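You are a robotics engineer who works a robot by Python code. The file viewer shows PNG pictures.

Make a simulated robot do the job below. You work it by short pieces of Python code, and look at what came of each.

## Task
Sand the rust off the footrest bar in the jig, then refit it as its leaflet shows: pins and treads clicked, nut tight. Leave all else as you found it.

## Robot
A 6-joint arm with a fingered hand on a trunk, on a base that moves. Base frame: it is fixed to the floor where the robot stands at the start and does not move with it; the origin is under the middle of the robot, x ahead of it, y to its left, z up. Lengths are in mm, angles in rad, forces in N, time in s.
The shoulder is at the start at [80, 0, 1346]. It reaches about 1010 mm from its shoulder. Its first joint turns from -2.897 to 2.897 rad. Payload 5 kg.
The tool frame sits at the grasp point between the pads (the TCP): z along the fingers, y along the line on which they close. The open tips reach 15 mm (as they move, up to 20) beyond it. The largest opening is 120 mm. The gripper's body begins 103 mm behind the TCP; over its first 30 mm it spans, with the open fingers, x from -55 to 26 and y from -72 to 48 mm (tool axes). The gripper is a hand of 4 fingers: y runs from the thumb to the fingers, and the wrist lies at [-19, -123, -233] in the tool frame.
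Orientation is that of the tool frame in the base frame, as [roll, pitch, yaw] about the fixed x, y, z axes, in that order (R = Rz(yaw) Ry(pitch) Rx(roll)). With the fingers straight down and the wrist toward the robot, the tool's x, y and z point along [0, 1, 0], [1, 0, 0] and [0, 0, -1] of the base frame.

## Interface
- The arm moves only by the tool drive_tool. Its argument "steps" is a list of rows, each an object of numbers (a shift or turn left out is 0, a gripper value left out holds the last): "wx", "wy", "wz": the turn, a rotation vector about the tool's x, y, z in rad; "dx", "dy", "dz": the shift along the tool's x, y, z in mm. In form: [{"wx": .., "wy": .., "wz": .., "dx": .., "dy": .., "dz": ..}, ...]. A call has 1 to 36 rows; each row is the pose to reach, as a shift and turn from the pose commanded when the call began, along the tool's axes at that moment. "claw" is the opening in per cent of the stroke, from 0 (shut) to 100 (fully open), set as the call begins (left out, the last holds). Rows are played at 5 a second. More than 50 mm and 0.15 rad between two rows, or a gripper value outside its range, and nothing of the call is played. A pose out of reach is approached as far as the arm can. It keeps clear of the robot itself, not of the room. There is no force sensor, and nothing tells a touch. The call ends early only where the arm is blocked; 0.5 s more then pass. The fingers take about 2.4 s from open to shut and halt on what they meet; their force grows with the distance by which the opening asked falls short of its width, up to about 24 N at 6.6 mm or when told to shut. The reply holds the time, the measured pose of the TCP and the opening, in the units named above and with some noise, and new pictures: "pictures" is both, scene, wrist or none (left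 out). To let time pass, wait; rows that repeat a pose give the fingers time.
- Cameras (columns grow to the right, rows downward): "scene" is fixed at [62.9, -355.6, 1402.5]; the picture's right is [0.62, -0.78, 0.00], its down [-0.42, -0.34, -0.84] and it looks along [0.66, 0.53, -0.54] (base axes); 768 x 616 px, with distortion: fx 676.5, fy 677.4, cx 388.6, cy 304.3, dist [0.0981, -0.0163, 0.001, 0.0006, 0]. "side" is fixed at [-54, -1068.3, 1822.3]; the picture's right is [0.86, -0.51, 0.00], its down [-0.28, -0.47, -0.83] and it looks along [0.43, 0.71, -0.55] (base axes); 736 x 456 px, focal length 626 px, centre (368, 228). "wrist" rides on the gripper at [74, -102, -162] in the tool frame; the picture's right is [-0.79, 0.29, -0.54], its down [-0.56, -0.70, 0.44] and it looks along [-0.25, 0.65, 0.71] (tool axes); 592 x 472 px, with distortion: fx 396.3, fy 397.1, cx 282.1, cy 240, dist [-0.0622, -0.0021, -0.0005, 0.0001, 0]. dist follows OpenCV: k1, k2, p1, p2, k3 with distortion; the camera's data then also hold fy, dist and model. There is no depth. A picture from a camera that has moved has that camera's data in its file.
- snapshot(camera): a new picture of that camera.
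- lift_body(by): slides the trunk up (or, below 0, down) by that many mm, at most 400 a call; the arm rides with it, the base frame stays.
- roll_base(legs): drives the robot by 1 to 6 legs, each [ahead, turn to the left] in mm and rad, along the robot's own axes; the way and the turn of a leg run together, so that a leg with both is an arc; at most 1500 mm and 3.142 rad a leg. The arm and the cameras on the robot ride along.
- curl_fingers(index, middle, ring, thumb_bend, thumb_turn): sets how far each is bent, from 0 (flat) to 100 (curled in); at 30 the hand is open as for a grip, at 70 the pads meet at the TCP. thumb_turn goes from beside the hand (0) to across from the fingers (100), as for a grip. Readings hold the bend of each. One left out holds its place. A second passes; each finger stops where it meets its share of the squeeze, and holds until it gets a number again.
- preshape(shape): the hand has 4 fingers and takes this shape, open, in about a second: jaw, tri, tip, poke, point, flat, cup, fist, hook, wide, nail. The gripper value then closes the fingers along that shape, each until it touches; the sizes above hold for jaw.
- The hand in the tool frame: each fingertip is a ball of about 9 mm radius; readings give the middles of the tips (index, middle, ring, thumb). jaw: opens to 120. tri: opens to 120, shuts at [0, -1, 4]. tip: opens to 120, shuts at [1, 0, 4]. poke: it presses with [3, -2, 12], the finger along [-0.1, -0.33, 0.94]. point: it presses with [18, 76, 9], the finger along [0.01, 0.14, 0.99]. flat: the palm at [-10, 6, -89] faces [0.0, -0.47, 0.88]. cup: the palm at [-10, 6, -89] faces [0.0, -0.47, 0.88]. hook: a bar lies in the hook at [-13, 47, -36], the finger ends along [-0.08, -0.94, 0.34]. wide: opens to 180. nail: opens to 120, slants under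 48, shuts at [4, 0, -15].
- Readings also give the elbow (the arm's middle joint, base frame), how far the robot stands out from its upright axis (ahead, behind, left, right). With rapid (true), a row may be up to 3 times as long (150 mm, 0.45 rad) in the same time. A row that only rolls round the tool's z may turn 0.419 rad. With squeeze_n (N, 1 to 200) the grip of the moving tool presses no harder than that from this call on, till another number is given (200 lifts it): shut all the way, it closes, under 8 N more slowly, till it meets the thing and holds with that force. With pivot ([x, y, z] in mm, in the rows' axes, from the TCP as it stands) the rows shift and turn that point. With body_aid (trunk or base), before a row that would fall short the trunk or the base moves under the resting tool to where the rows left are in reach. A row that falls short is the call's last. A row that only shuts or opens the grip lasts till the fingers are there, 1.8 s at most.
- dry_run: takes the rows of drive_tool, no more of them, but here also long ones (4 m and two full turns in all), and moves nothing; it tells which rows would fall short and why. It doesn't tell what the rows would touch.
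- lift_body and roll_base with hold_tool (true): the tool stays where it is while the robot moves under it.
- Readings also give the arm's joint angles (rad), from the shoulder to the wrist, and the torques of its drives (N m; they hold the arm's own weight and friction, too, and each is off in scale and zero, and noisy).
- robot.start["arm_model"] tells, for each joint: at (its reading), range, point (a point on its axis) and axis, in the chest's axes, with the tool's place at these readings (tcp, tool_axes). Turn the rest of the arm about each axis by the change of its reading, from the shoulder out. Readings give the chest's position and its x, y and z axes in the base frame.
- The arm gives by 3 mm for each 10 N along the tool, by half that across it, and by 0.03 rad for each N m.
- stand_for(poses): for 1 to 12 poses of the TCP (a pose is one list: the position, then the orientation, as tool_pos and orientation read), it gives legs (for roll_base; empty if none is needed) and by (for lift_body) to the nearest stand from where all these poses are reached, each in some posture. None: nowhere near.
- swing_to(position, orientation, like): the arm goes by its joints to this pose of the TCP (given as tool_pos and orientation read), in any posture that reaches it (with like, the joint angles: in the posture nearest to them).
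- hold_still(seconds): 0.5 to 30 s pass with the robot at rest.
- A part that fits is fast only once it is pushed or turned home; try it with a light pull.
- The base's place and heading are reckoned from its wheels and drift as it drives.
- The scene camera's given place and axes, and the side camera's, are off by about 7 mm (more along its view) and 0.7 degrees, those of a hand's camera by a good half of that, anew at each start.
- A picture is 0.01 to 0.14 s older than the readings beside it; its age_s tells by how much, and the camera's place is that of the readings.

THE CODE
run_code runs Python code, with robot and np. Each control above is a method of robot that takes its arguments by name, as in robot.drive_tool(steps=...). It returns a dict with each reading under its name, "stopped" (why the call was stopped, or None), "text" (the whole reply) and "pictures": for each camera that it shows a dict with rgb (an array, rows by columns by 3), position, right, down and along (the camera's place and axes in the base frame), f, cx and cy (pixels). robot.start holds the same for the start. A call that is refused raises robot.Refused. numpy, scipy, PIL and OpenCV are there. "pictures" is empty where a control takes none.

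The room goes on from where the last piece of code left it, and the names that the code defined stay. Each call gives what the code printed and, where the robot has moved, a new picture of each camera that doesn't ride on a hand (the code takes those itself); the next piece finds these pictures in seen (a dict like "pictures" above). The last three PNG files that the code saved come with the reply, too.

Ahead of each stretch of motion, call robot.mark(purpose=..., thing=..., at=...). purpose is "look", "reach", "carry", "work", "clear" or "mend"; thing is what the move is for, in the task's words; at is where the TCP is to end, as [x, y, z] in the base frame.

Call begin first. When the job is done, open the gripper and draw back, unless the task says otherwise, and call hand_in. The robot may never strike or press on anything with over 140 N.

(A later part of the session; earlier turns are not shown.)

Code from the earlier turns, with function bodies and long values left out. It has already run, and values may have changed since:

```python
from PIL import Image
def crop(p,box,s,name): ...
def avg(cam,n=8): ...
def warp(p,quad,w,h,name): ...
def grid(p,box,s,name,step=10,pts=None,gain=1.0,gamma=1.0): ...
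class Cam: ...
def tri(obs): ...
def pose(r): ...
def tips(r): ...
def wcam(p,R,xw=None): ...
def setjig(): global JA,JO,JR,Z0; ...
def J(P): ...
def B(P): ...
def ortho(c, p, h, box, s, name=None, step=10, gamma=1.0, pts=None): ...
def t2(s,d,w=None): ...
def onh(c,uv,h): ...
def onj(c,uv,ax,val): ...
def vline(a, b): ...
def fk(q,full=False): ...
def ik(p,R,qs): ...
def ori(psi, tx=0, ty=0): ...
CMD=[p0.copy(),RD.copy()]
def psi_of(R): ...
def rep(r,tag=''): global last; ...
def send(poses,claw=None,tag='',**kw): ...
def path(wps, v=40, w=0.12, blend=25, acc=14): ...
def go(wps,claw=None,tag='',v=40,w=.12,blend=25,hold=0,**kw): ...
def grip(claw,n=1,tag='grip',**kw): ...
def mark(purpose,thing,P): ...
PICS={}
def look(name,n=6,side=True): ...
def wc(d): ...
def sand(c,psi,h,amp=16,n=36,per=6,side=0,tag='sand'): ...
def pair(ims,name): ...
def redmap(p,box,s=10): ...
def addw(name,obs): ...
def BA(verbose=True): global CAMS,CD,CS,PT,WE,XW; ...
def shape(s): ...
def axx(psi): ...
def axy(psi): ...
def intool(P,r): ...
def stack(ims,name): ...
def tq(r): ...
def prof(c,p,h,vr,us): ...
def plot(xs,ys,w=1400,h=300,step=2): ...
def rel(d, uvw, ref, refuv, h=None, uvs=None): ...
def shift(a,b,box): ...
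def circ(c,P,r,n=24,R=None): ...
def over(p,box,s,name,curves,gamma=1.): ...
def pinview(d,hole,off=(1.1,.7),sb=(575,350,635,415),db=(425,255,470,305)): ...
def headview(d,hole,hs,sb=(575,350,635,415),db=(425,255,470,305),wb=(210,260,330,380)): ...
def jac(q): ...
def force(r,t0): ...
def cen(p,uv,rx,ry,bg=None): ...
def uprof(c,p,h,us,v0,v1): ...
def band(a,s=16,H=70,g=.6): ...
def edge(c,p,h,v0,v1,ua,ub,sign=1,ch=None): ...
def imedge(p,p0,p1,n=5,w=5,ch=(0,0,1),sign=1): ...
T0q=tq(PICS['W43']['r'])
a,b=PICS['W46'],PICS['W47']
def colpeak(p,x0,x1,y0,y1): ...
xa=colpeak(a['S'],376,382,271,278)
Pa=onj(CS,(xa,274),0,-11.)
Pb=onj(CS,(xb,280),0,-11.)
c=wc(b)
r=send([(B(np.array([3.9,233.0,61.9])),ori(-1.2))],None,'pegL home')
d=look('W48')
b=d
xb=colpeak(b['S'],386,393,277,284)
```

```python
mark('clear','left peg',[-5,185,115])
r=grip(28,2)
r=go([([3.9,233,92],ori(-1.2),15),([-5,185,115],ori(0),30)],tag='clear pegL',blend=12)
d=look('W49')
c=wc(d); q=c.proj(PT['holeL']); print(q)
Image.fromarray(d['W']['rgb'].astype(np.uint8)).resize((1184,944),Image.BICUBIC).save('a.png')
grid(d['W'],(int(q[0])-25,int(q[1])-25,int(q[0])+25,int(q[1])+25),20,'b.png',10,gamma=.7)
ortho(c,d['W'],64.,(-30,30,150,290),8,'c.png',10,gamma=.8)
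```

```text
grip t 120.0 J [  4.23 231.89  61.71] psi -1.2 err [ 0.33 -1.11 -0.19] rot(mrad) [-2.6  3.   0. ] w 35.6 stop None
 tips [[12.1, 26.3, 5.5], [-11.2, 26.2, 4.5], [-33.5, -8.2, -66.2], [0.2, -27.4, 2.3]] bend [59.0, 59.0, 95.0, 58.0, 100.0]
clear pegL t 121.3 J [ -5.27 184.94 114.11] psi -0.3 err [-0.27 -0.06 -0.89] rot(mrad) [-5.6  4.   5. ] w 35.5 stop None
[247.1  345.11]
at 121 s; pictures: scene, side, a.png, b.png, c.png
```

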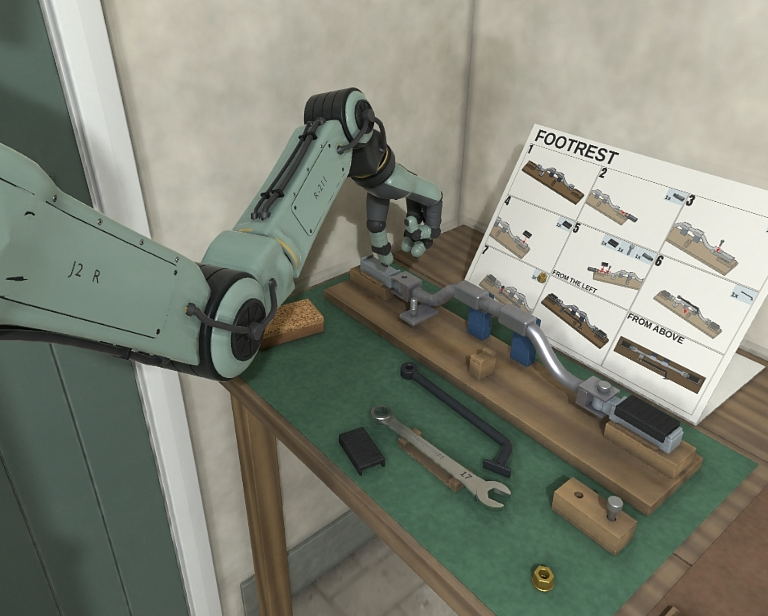

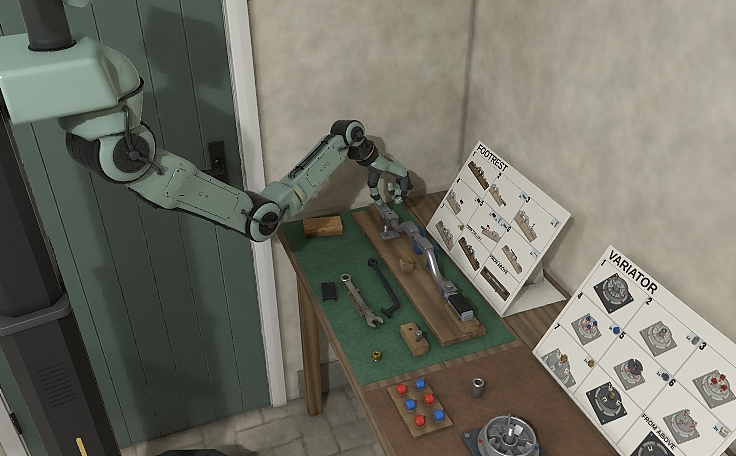

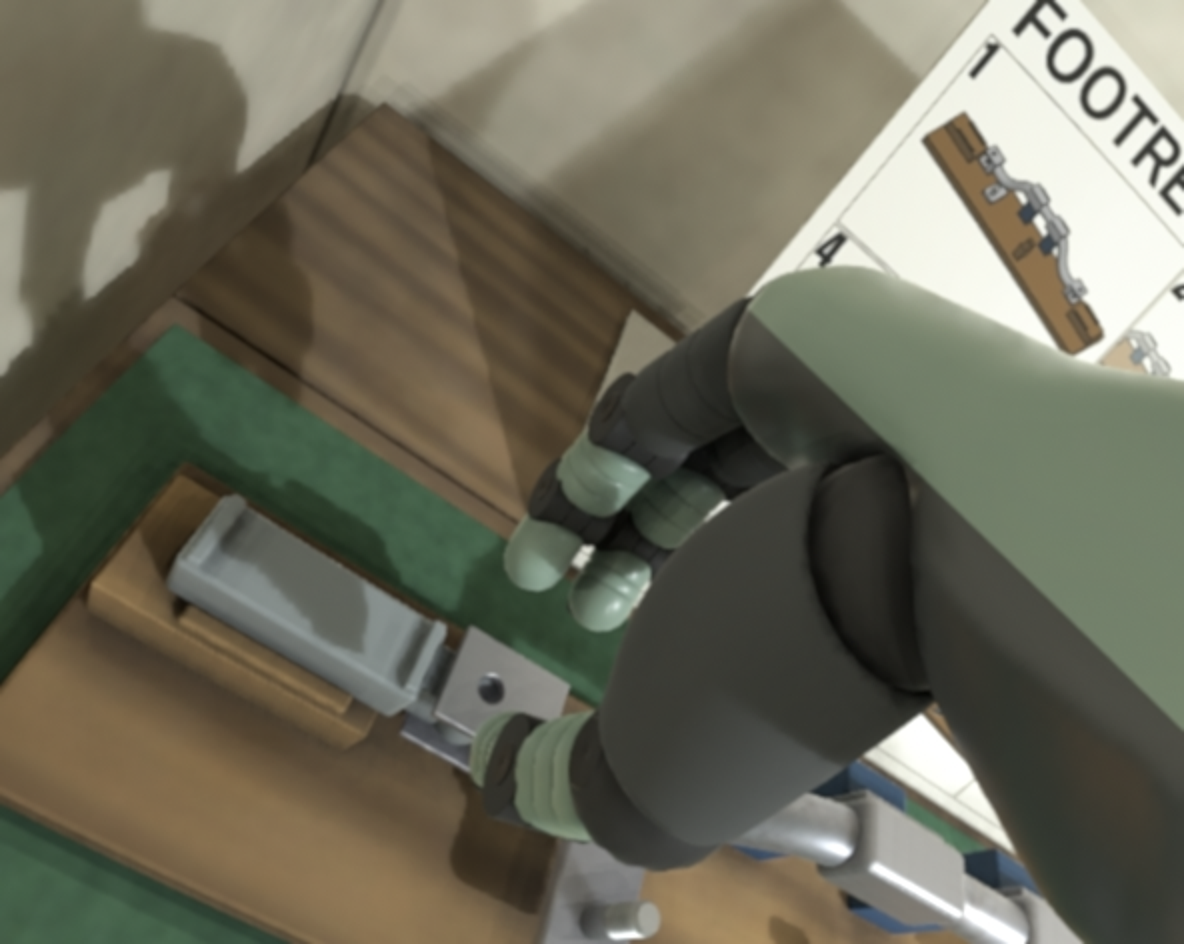

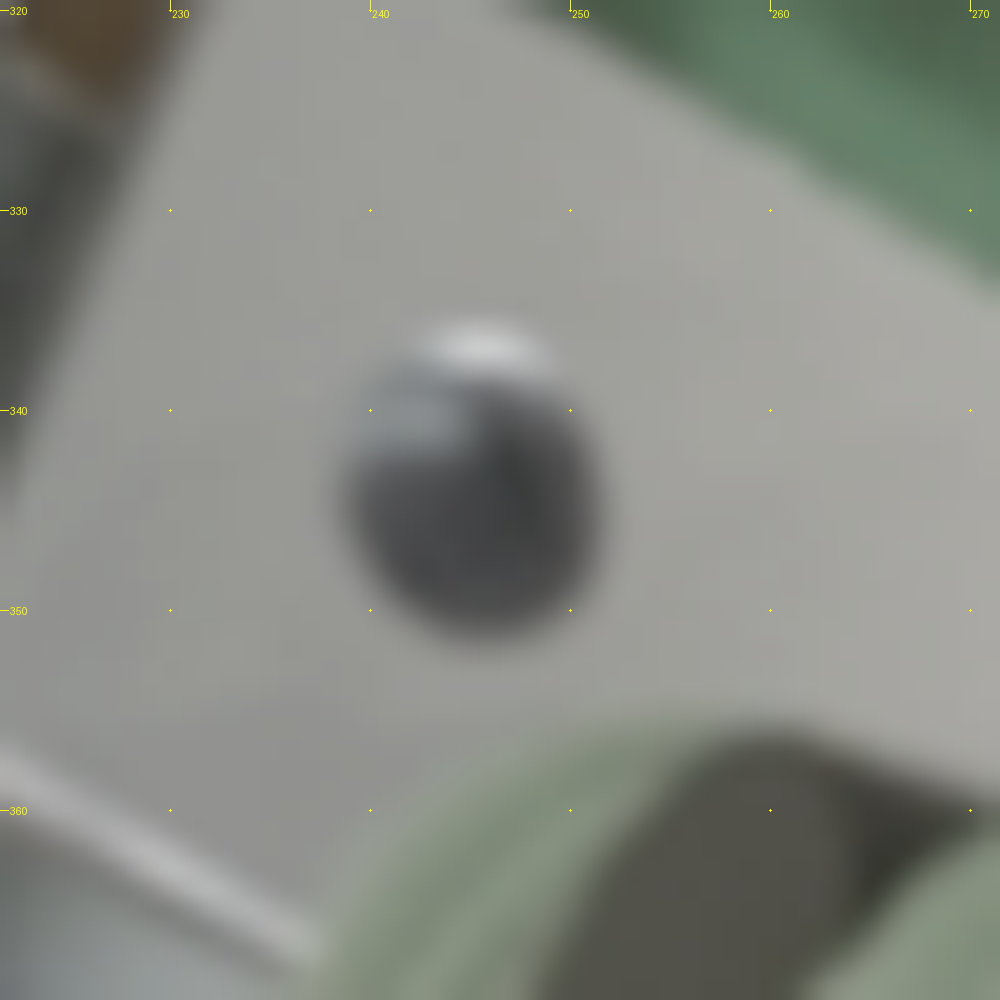

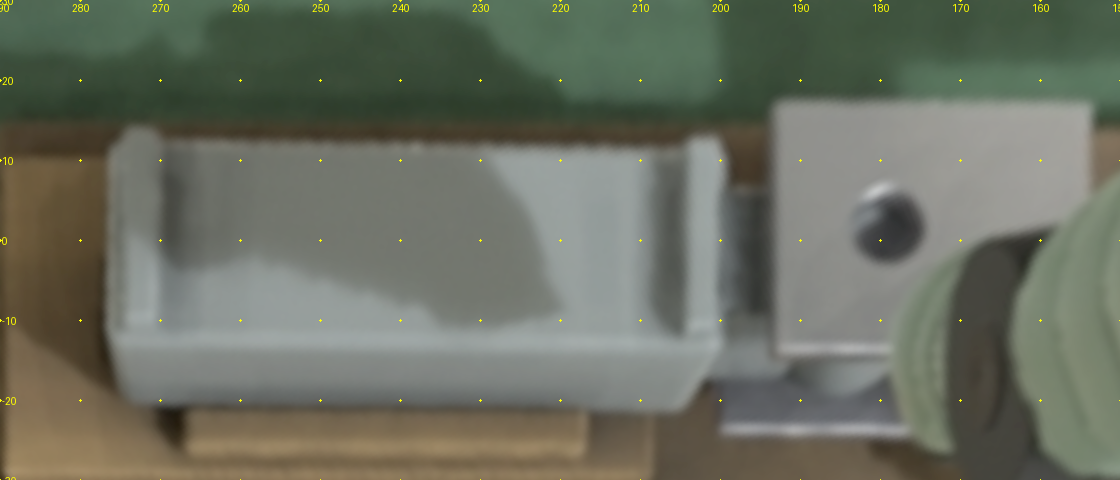

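```python
for n in list(PICS)[10:40]:
    r_=PICS[n]['r']; print(n,np.round(J(np.array(r_['tool_pos'])),1), round(r_['gripper'] if 'gripper' in r_ else -1,1) if not isinstance(r_.get('gripper',0),dict) else '',end=' | ')
print(list(last.keys()))
```

```text
W11 [  -1.8 -271.3   68.4] -1 | W12 [   0.4 -263.    61.4] -1 | W13 [   0.2 -264.8   61.6] -1 | W14 [  -0.3 -265.4   62.1] -1 | W15 [   0.4 -244.2   63.2] -1 | W16 [  -0.5 -240.5   62.6] -1 | W17 [  -0.9 -239.7   61.8] -1 | W18 [-130.3 -245.9   75.5] -1 | W19 [-131.3 -247.6   51.6] -1 | W20 [-130.7 -248.4   89.7] -1 | W21 [  -1.4 -185.5  111.3] -1 | W22 [  -2.6 -183.8  100.9] -1 | W23 [  -1.3 -185.1   85. ] -1 | W24 [  -0.6 -185.8   92.4] -1 | W25 [  -2.1 -185.3   88.2] -1 | W26 [  -2.3 -185.4   87.7] -1 | W27 [  -2.5 -186.6  109.4] -1 | W28 [-260.9 -148.7   42.3] -1 | W29 [-260.8 -149.7   15.8] -1 | W30 [-260.8 -149.6   16.9] -1 | W31 [-263.2 -149.6   45.6] -1 | W32 [  -1.  -243.    84.6] -1 | W33 [  -0.3 -242.7   72.1] -1 | W34 [   0.5 -244.7   71.9] -1 | W35 [  -0.9 -241.4   91.9] -1 | W36 [  -0.1 -242.2   84.9] -1 | W37 [  -0.2 -242.2   84.8] -1 | W38 [  -0.3 -243.1   69.9] -1 | W39 [   0.9 -242.2   73.4] -1 | W40 [  -1.7 -243.    69.8] -1 | ['stopped', 'text', 'time', 'tool_pos', 'orientation', 'gripper_width', 'shape', 'bend', 'fingertips', 'joint angles', 'joint torques', 'elbow', "joints allow a turn about the tool's z of", 'trunk travel left (down, up)', 'robot x, y, heading', 'stands out', 'chest position', 'chest axes', 'pictures']
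at 121 s; pictures: none, as the robot has not moved
```

```python
d=PICS['W21']
grid(d['W'],(215,280,295,370),12,'a.png',10,gamma=.7)
grid(PICS['W20']['S'],(560,440,620,510),14,'b.png',10,gamma=.8)
ims=[]
for n,hole in (('W21','holeR'),('W49','holeL')):
    H=J(PT[hole]); ims.append(ortho(wc(PICS[n]),PICS[n]['W'],66.6,(H[0]-18,H[0]+18,H[1]-34,H[1]+34),16,None,5,gamma=.7))
stack(ims,'c.png')
```

```text
at 121 s; pictures: a.png, b.png, c.png
```

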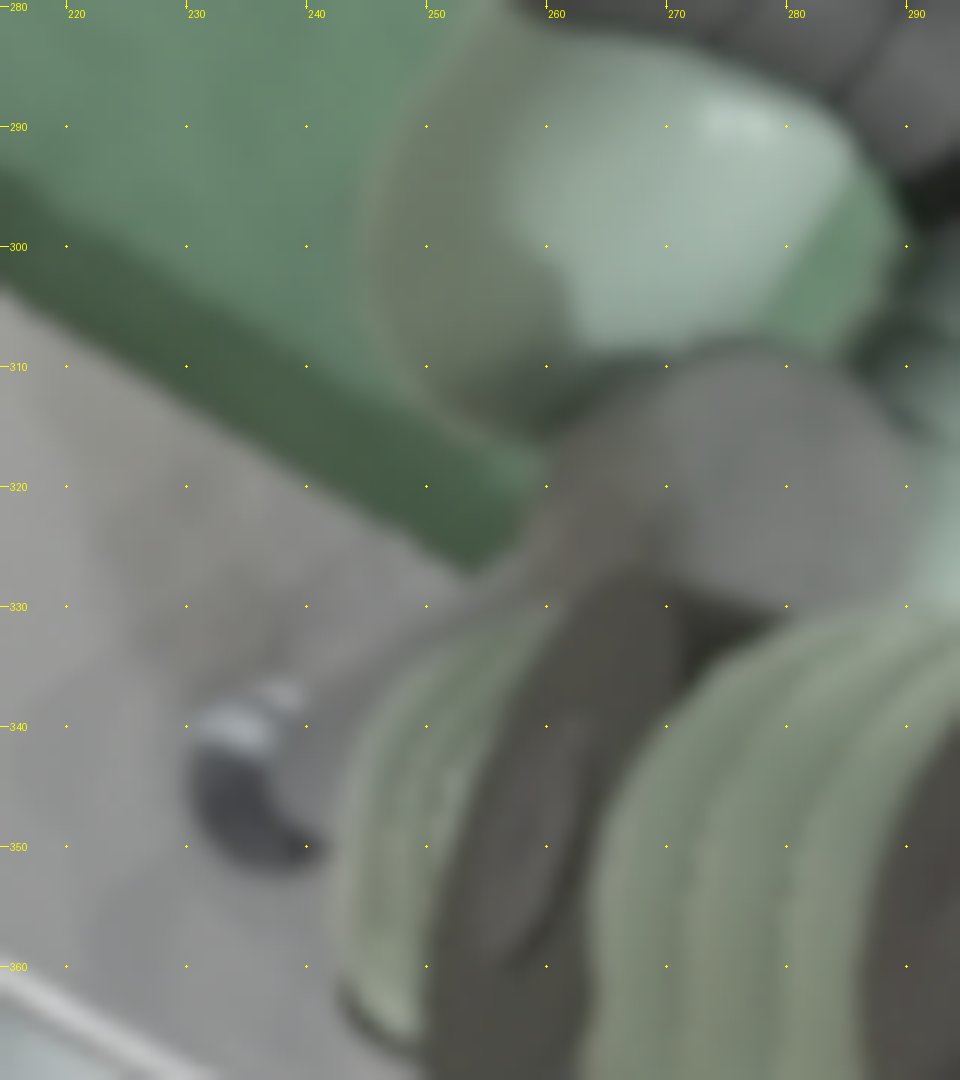

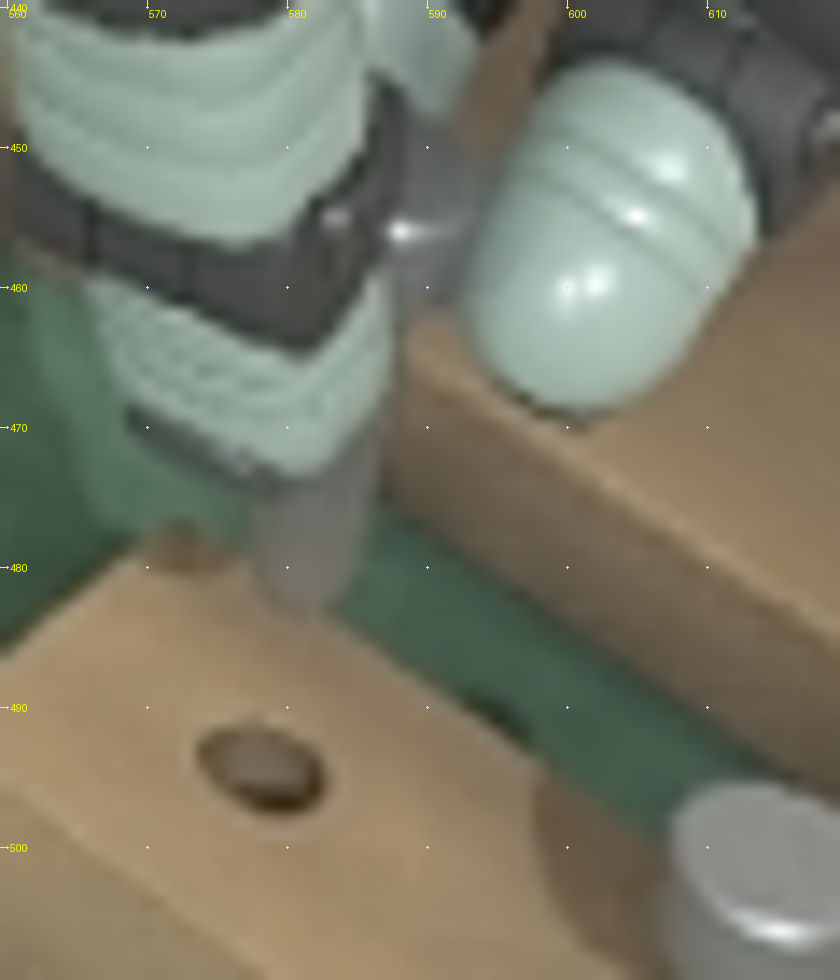

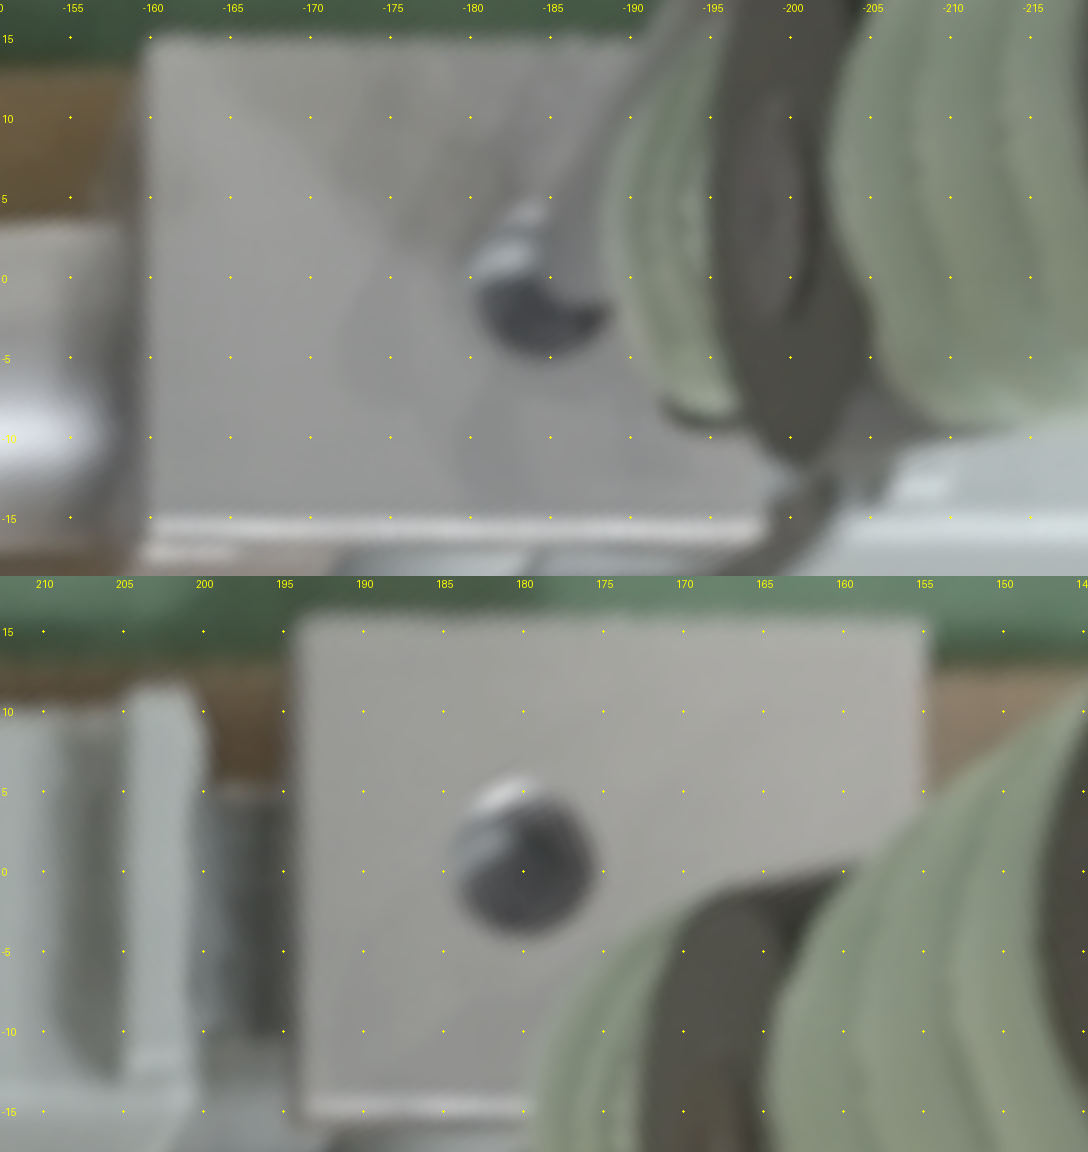

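```python
mark('reach','left pin',[-130.6,-286.5,52.2])
r=go([([-85,130,120],ori(0)),([-130.6,-286.5,98],ori(0),45),([-130.6,-286.5,76],ori(0),15)],claw=24,tag='to pin2',blend=20)
d=look('W50')
a=PICS['W18']
pair([Image.fromarray(a['W']['rgb'].astype(np.uint8)).crop((200,260,330,390)).resize((650,650),Image.BICUBIC),Image.fromarray(d['W']['rgb'].astype(np.uint8)).crop((200,260,330,390)).resize((650,650),Image.BICUBIC)],'a.png')
print(wc(a).proj(PT['pin1']),wc(d).proj(PT['pin2']), J(np.array(a['cmd'][0])))
grid(d['W'],(220,290,300,370),12,'b.png',10,pts=[wc(d).proj(PT['pin2'])])
grid(a['W'],(220,290,300,370),12,'c.png',10,pts=[wc(a).proj(PT['pin1'])])
```

```text
to pin2 t 124.7 J [-129.95 -287.22   74.71] psi -0.3 err [ 0.65 -0.72 -1.29] rot(mrad) [-0.6  3.   5. ] w 27.8 stop None
[257.23 338.36] [255.5  336.46] [-129.81 -246.17   76.  ]
at 125 s; pictures: scene, side, a.png, b.png, c.png
```

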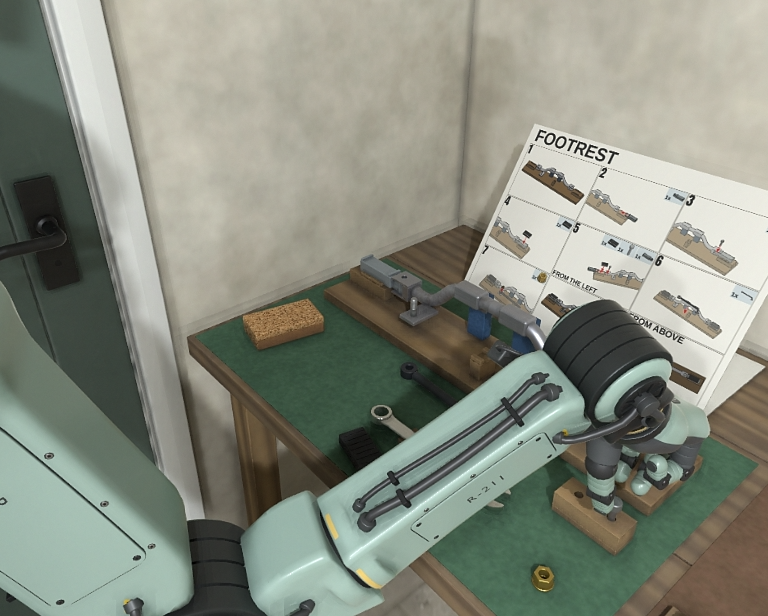

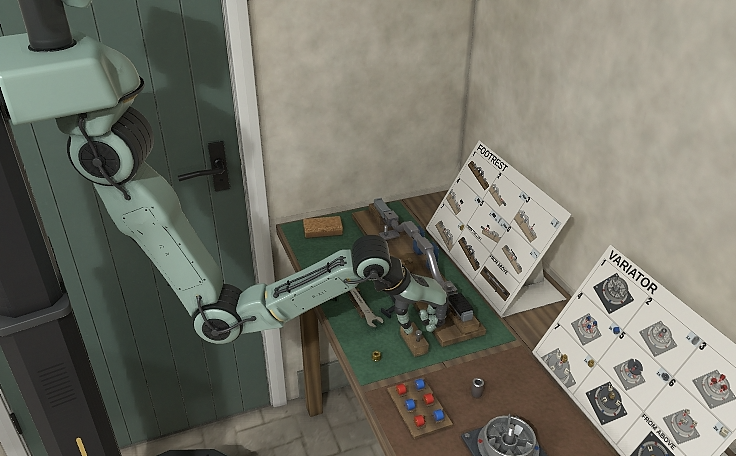

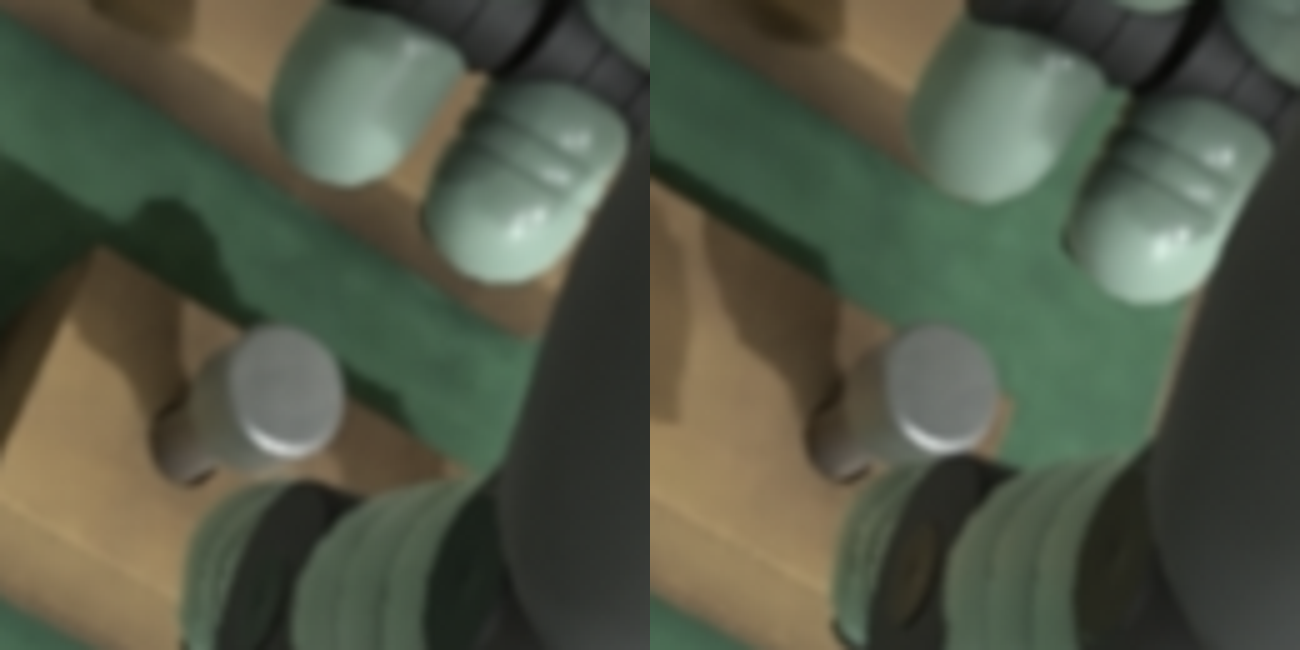

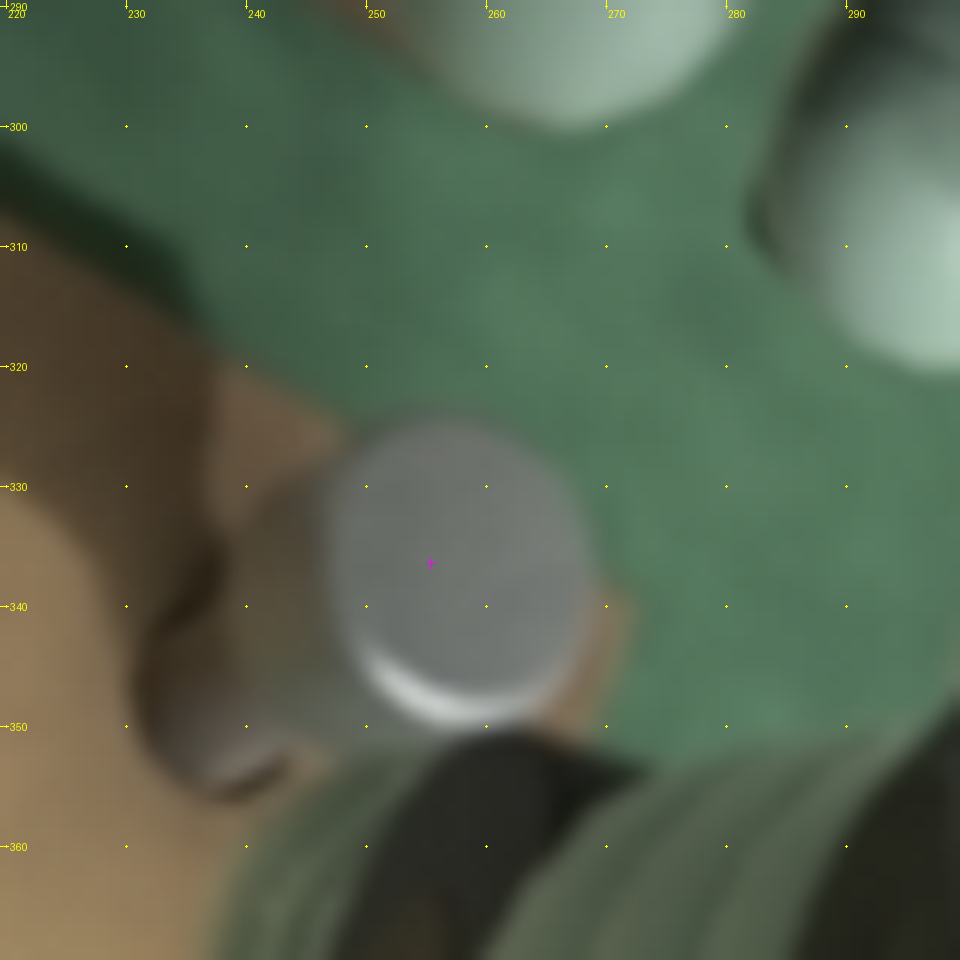

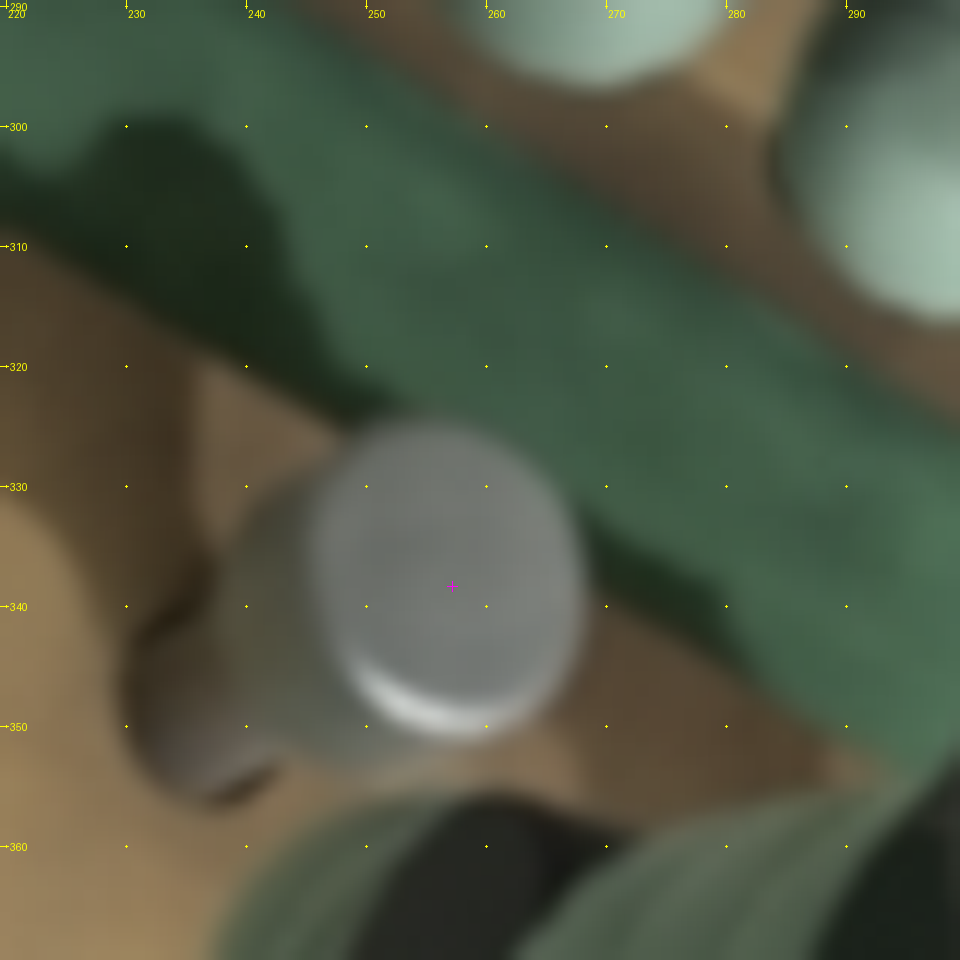

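```python
dl=J(PICS['W19']['cmd'][0])-J(PICS['W18']['cmd'][0]); print(dl)
P=np.array([-130.6,-286.5,76])+dl+np.array([.2,-.1,0]); print(P)
r=go([(P,ori(0),12)],tag='pin2 down')
r=grip(0,2,squeeze_n=10)
d=look('W51',side=False); a=PICS['W19']
pair([Image.fromarray(a['W']['rgb'].astype(np.uint8)).crop((200,260,330,390)).resize((650,650),Image.BICUBIC),Image.fromarray(d['W']['rgb'].astype(np.uint8)).crop((200,260,330,390)).resize((650,650),Image.BICUBIC)],'a.png')
print(a['r']['fingertips'],a['r']['gripper_width'])
```

```text
[ -0.89  -0.53 -23.8 ]
[-131.29 -287.13   52.2 ]
pin2 down t 125.7 J [-131.85 -286.83   51.71] psi -0.3 err [-0.55  0.3  -0.49] rot(mrad) [-0.6  3.   6. ] w 27.8 stop None
grip t 127.4 J [-131.73 -286.91   51.91] psi -0.3 err [-0.44  0.22 -0.29] rot(mrad) [-0.6  1.   6. ] w 7.7 stop None
 tips [[11.4, 12.0, 3.9], [-12.5, 11.9, 3.7], [-32.4, -7.7, -69.4], [0.1, -12.8, 3.0]] bend [68.0, 69.0, 97.0, 67.0, 100.0]
[[10.6, 12.1, 4.8], [-11.3, 9.5, 4.7], [-32.5, -8.2, -67.8], [1.0, -13.6, 2.8]] 7.4
at 127 s; pictures: scene, side, a.png
```

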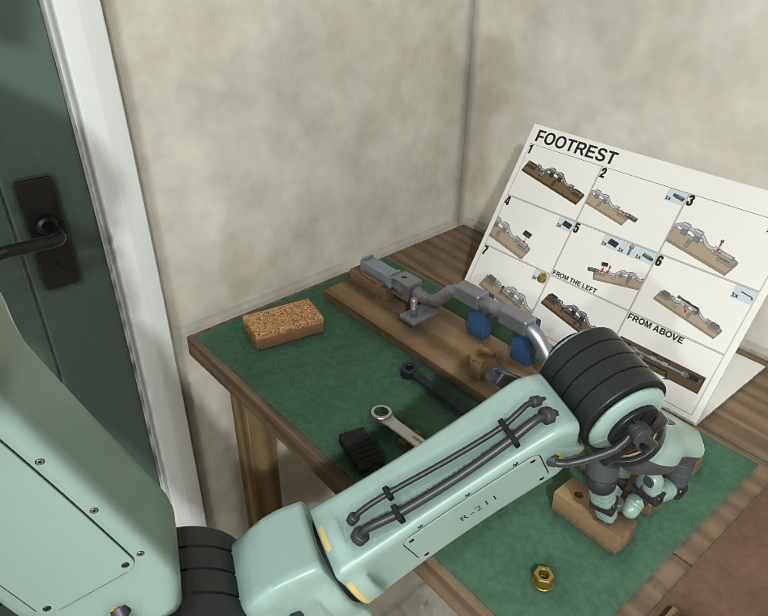

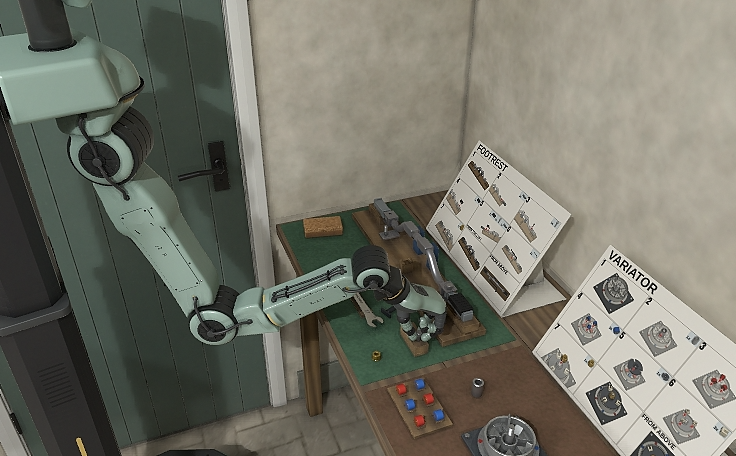

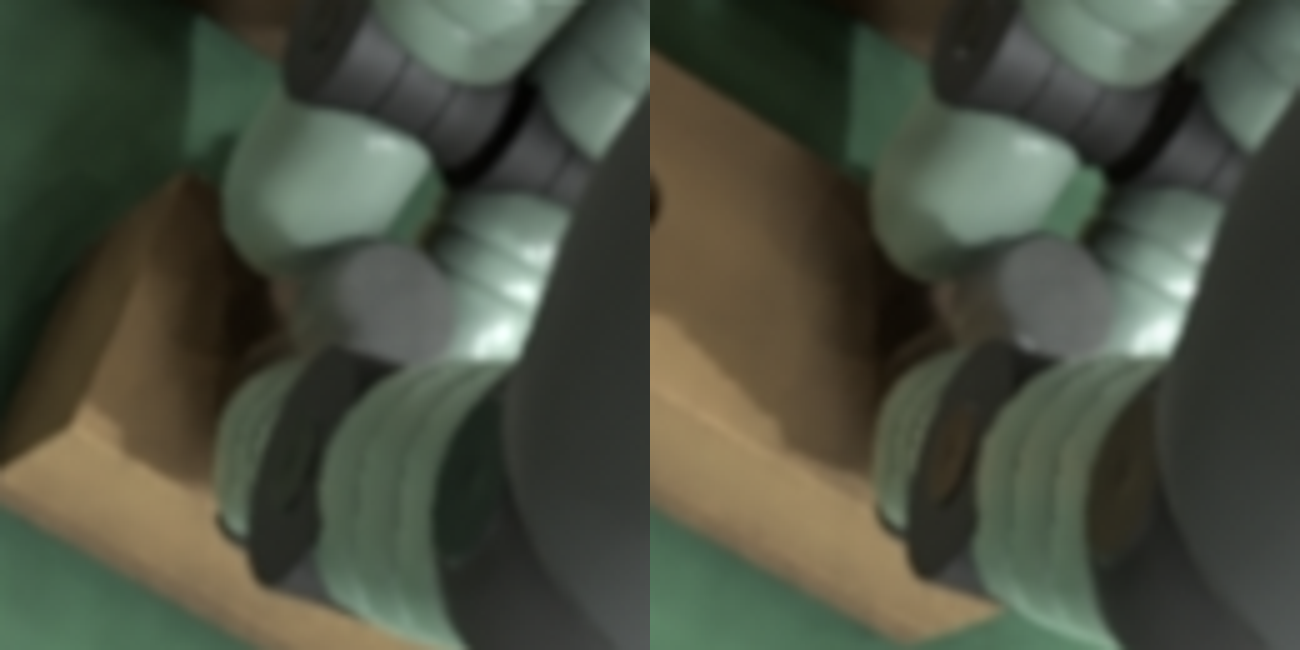

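```python
H=J(PT['holeL']); print(H)
mark('carry','left pin',[0,179.5,85])
P=J(CMD[0])
r=go([([P[0],P[1],100],ori(0),14),([-105,-200,126],ori(0),40),([-80,135,126],ori(0),45),([0.1,179.7,126],ori(0),30),([0.1,179.7,113.5],ori(0),8)],tag='pin2 carry',blend=14)
d=look('W52')
pinview(d,'holeL',off=(0,0),sb=(378,235,428,295),db=(368,180,410,230))
```

```text
[  0.46 178.73  66.76]
pin2 carry t 131.7 J [ -1.12 178.44 114.71] psi -0.3 err [-1.22 -1.26  1.21] rot(mrad) [-0.6  1.   6. ] w 4.9 stop None
at 132 s; pictures: scene, side, a.png, b.png
```

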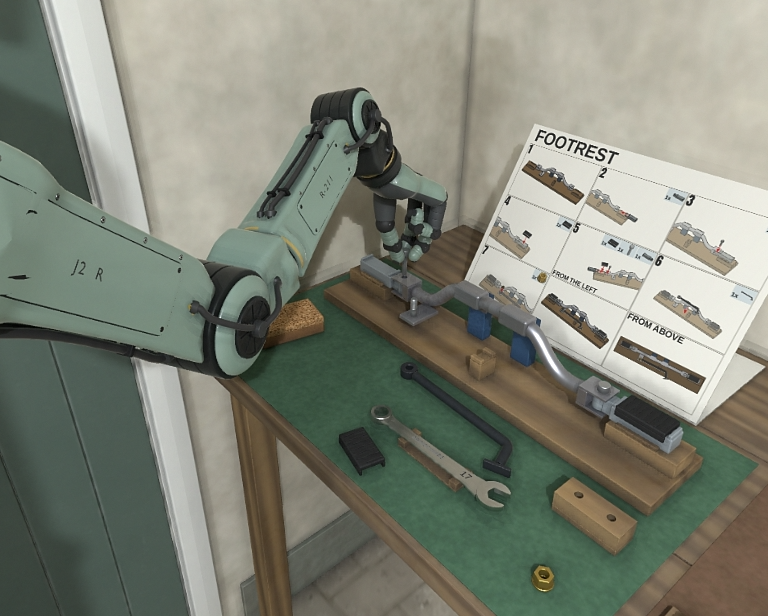

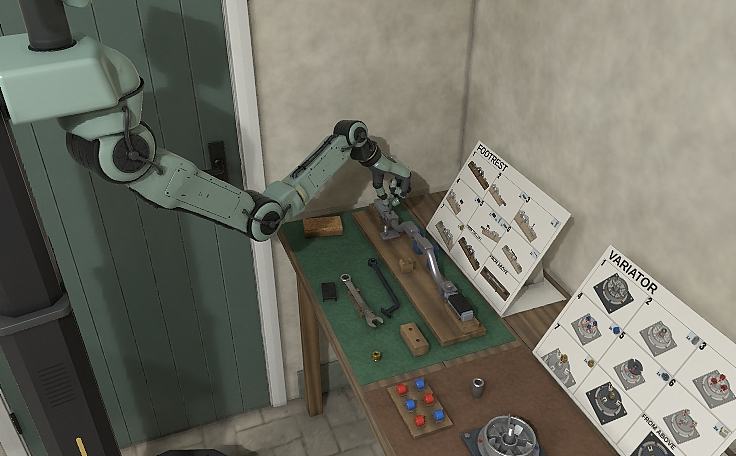

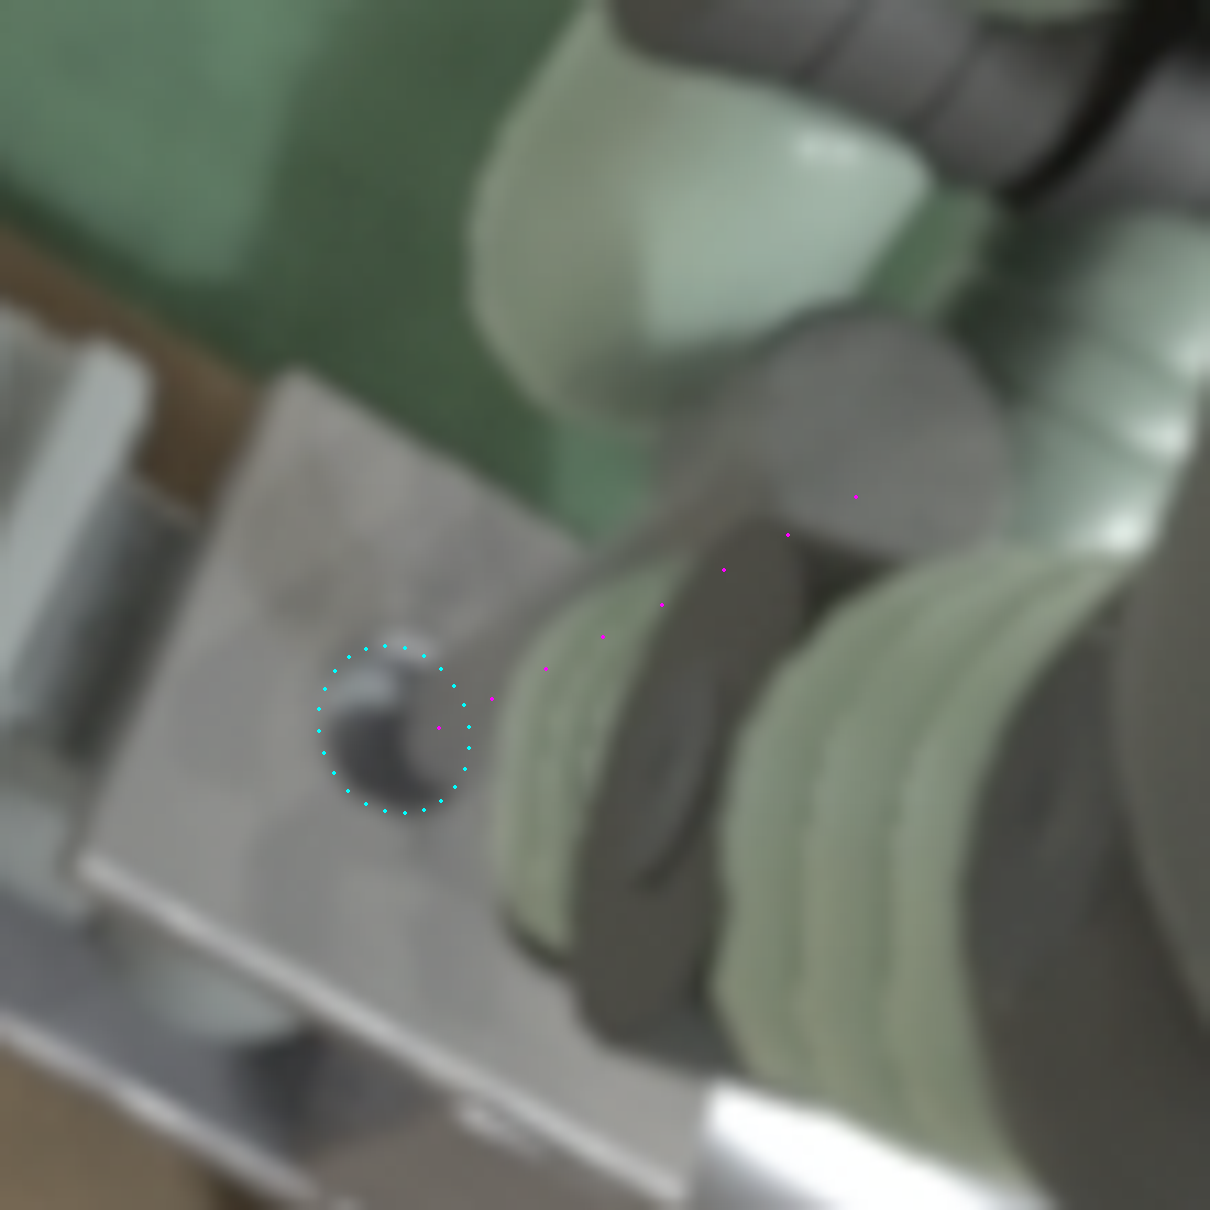

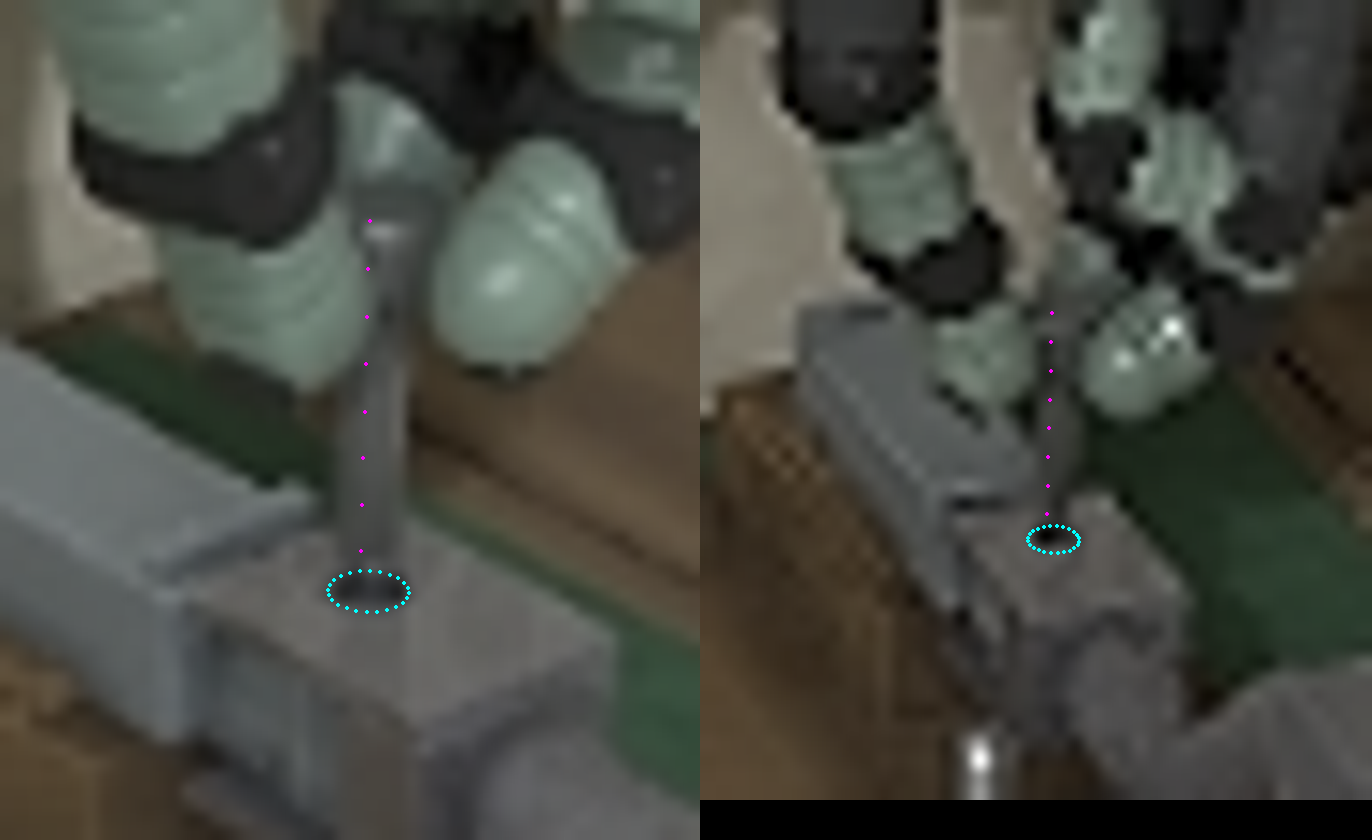

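```python
T0q=tq(last)
r=go([([0.7,180.2,109],ori(0),5),([0.7,180.2,98],ori(0),5)],tag='pin2 in',blend=1)
print(force(r,T0q))
d=look('W53')
pinview(d,'holeL',off=(0,0),sb=(378,235,428,295),db=(368,180,410,230))
```

```text
pin2 in t 132.7 J [  0.37 177.99  97.11] psi -0.3 err [-0.33 -2.21 -0.89] rot(mrad) [-0.6  1.   6. ] w 4.9 stop None
[-0.1 -0.1 -0.3]
at 133 s; pictures: scene, side, a.png, b.png
```

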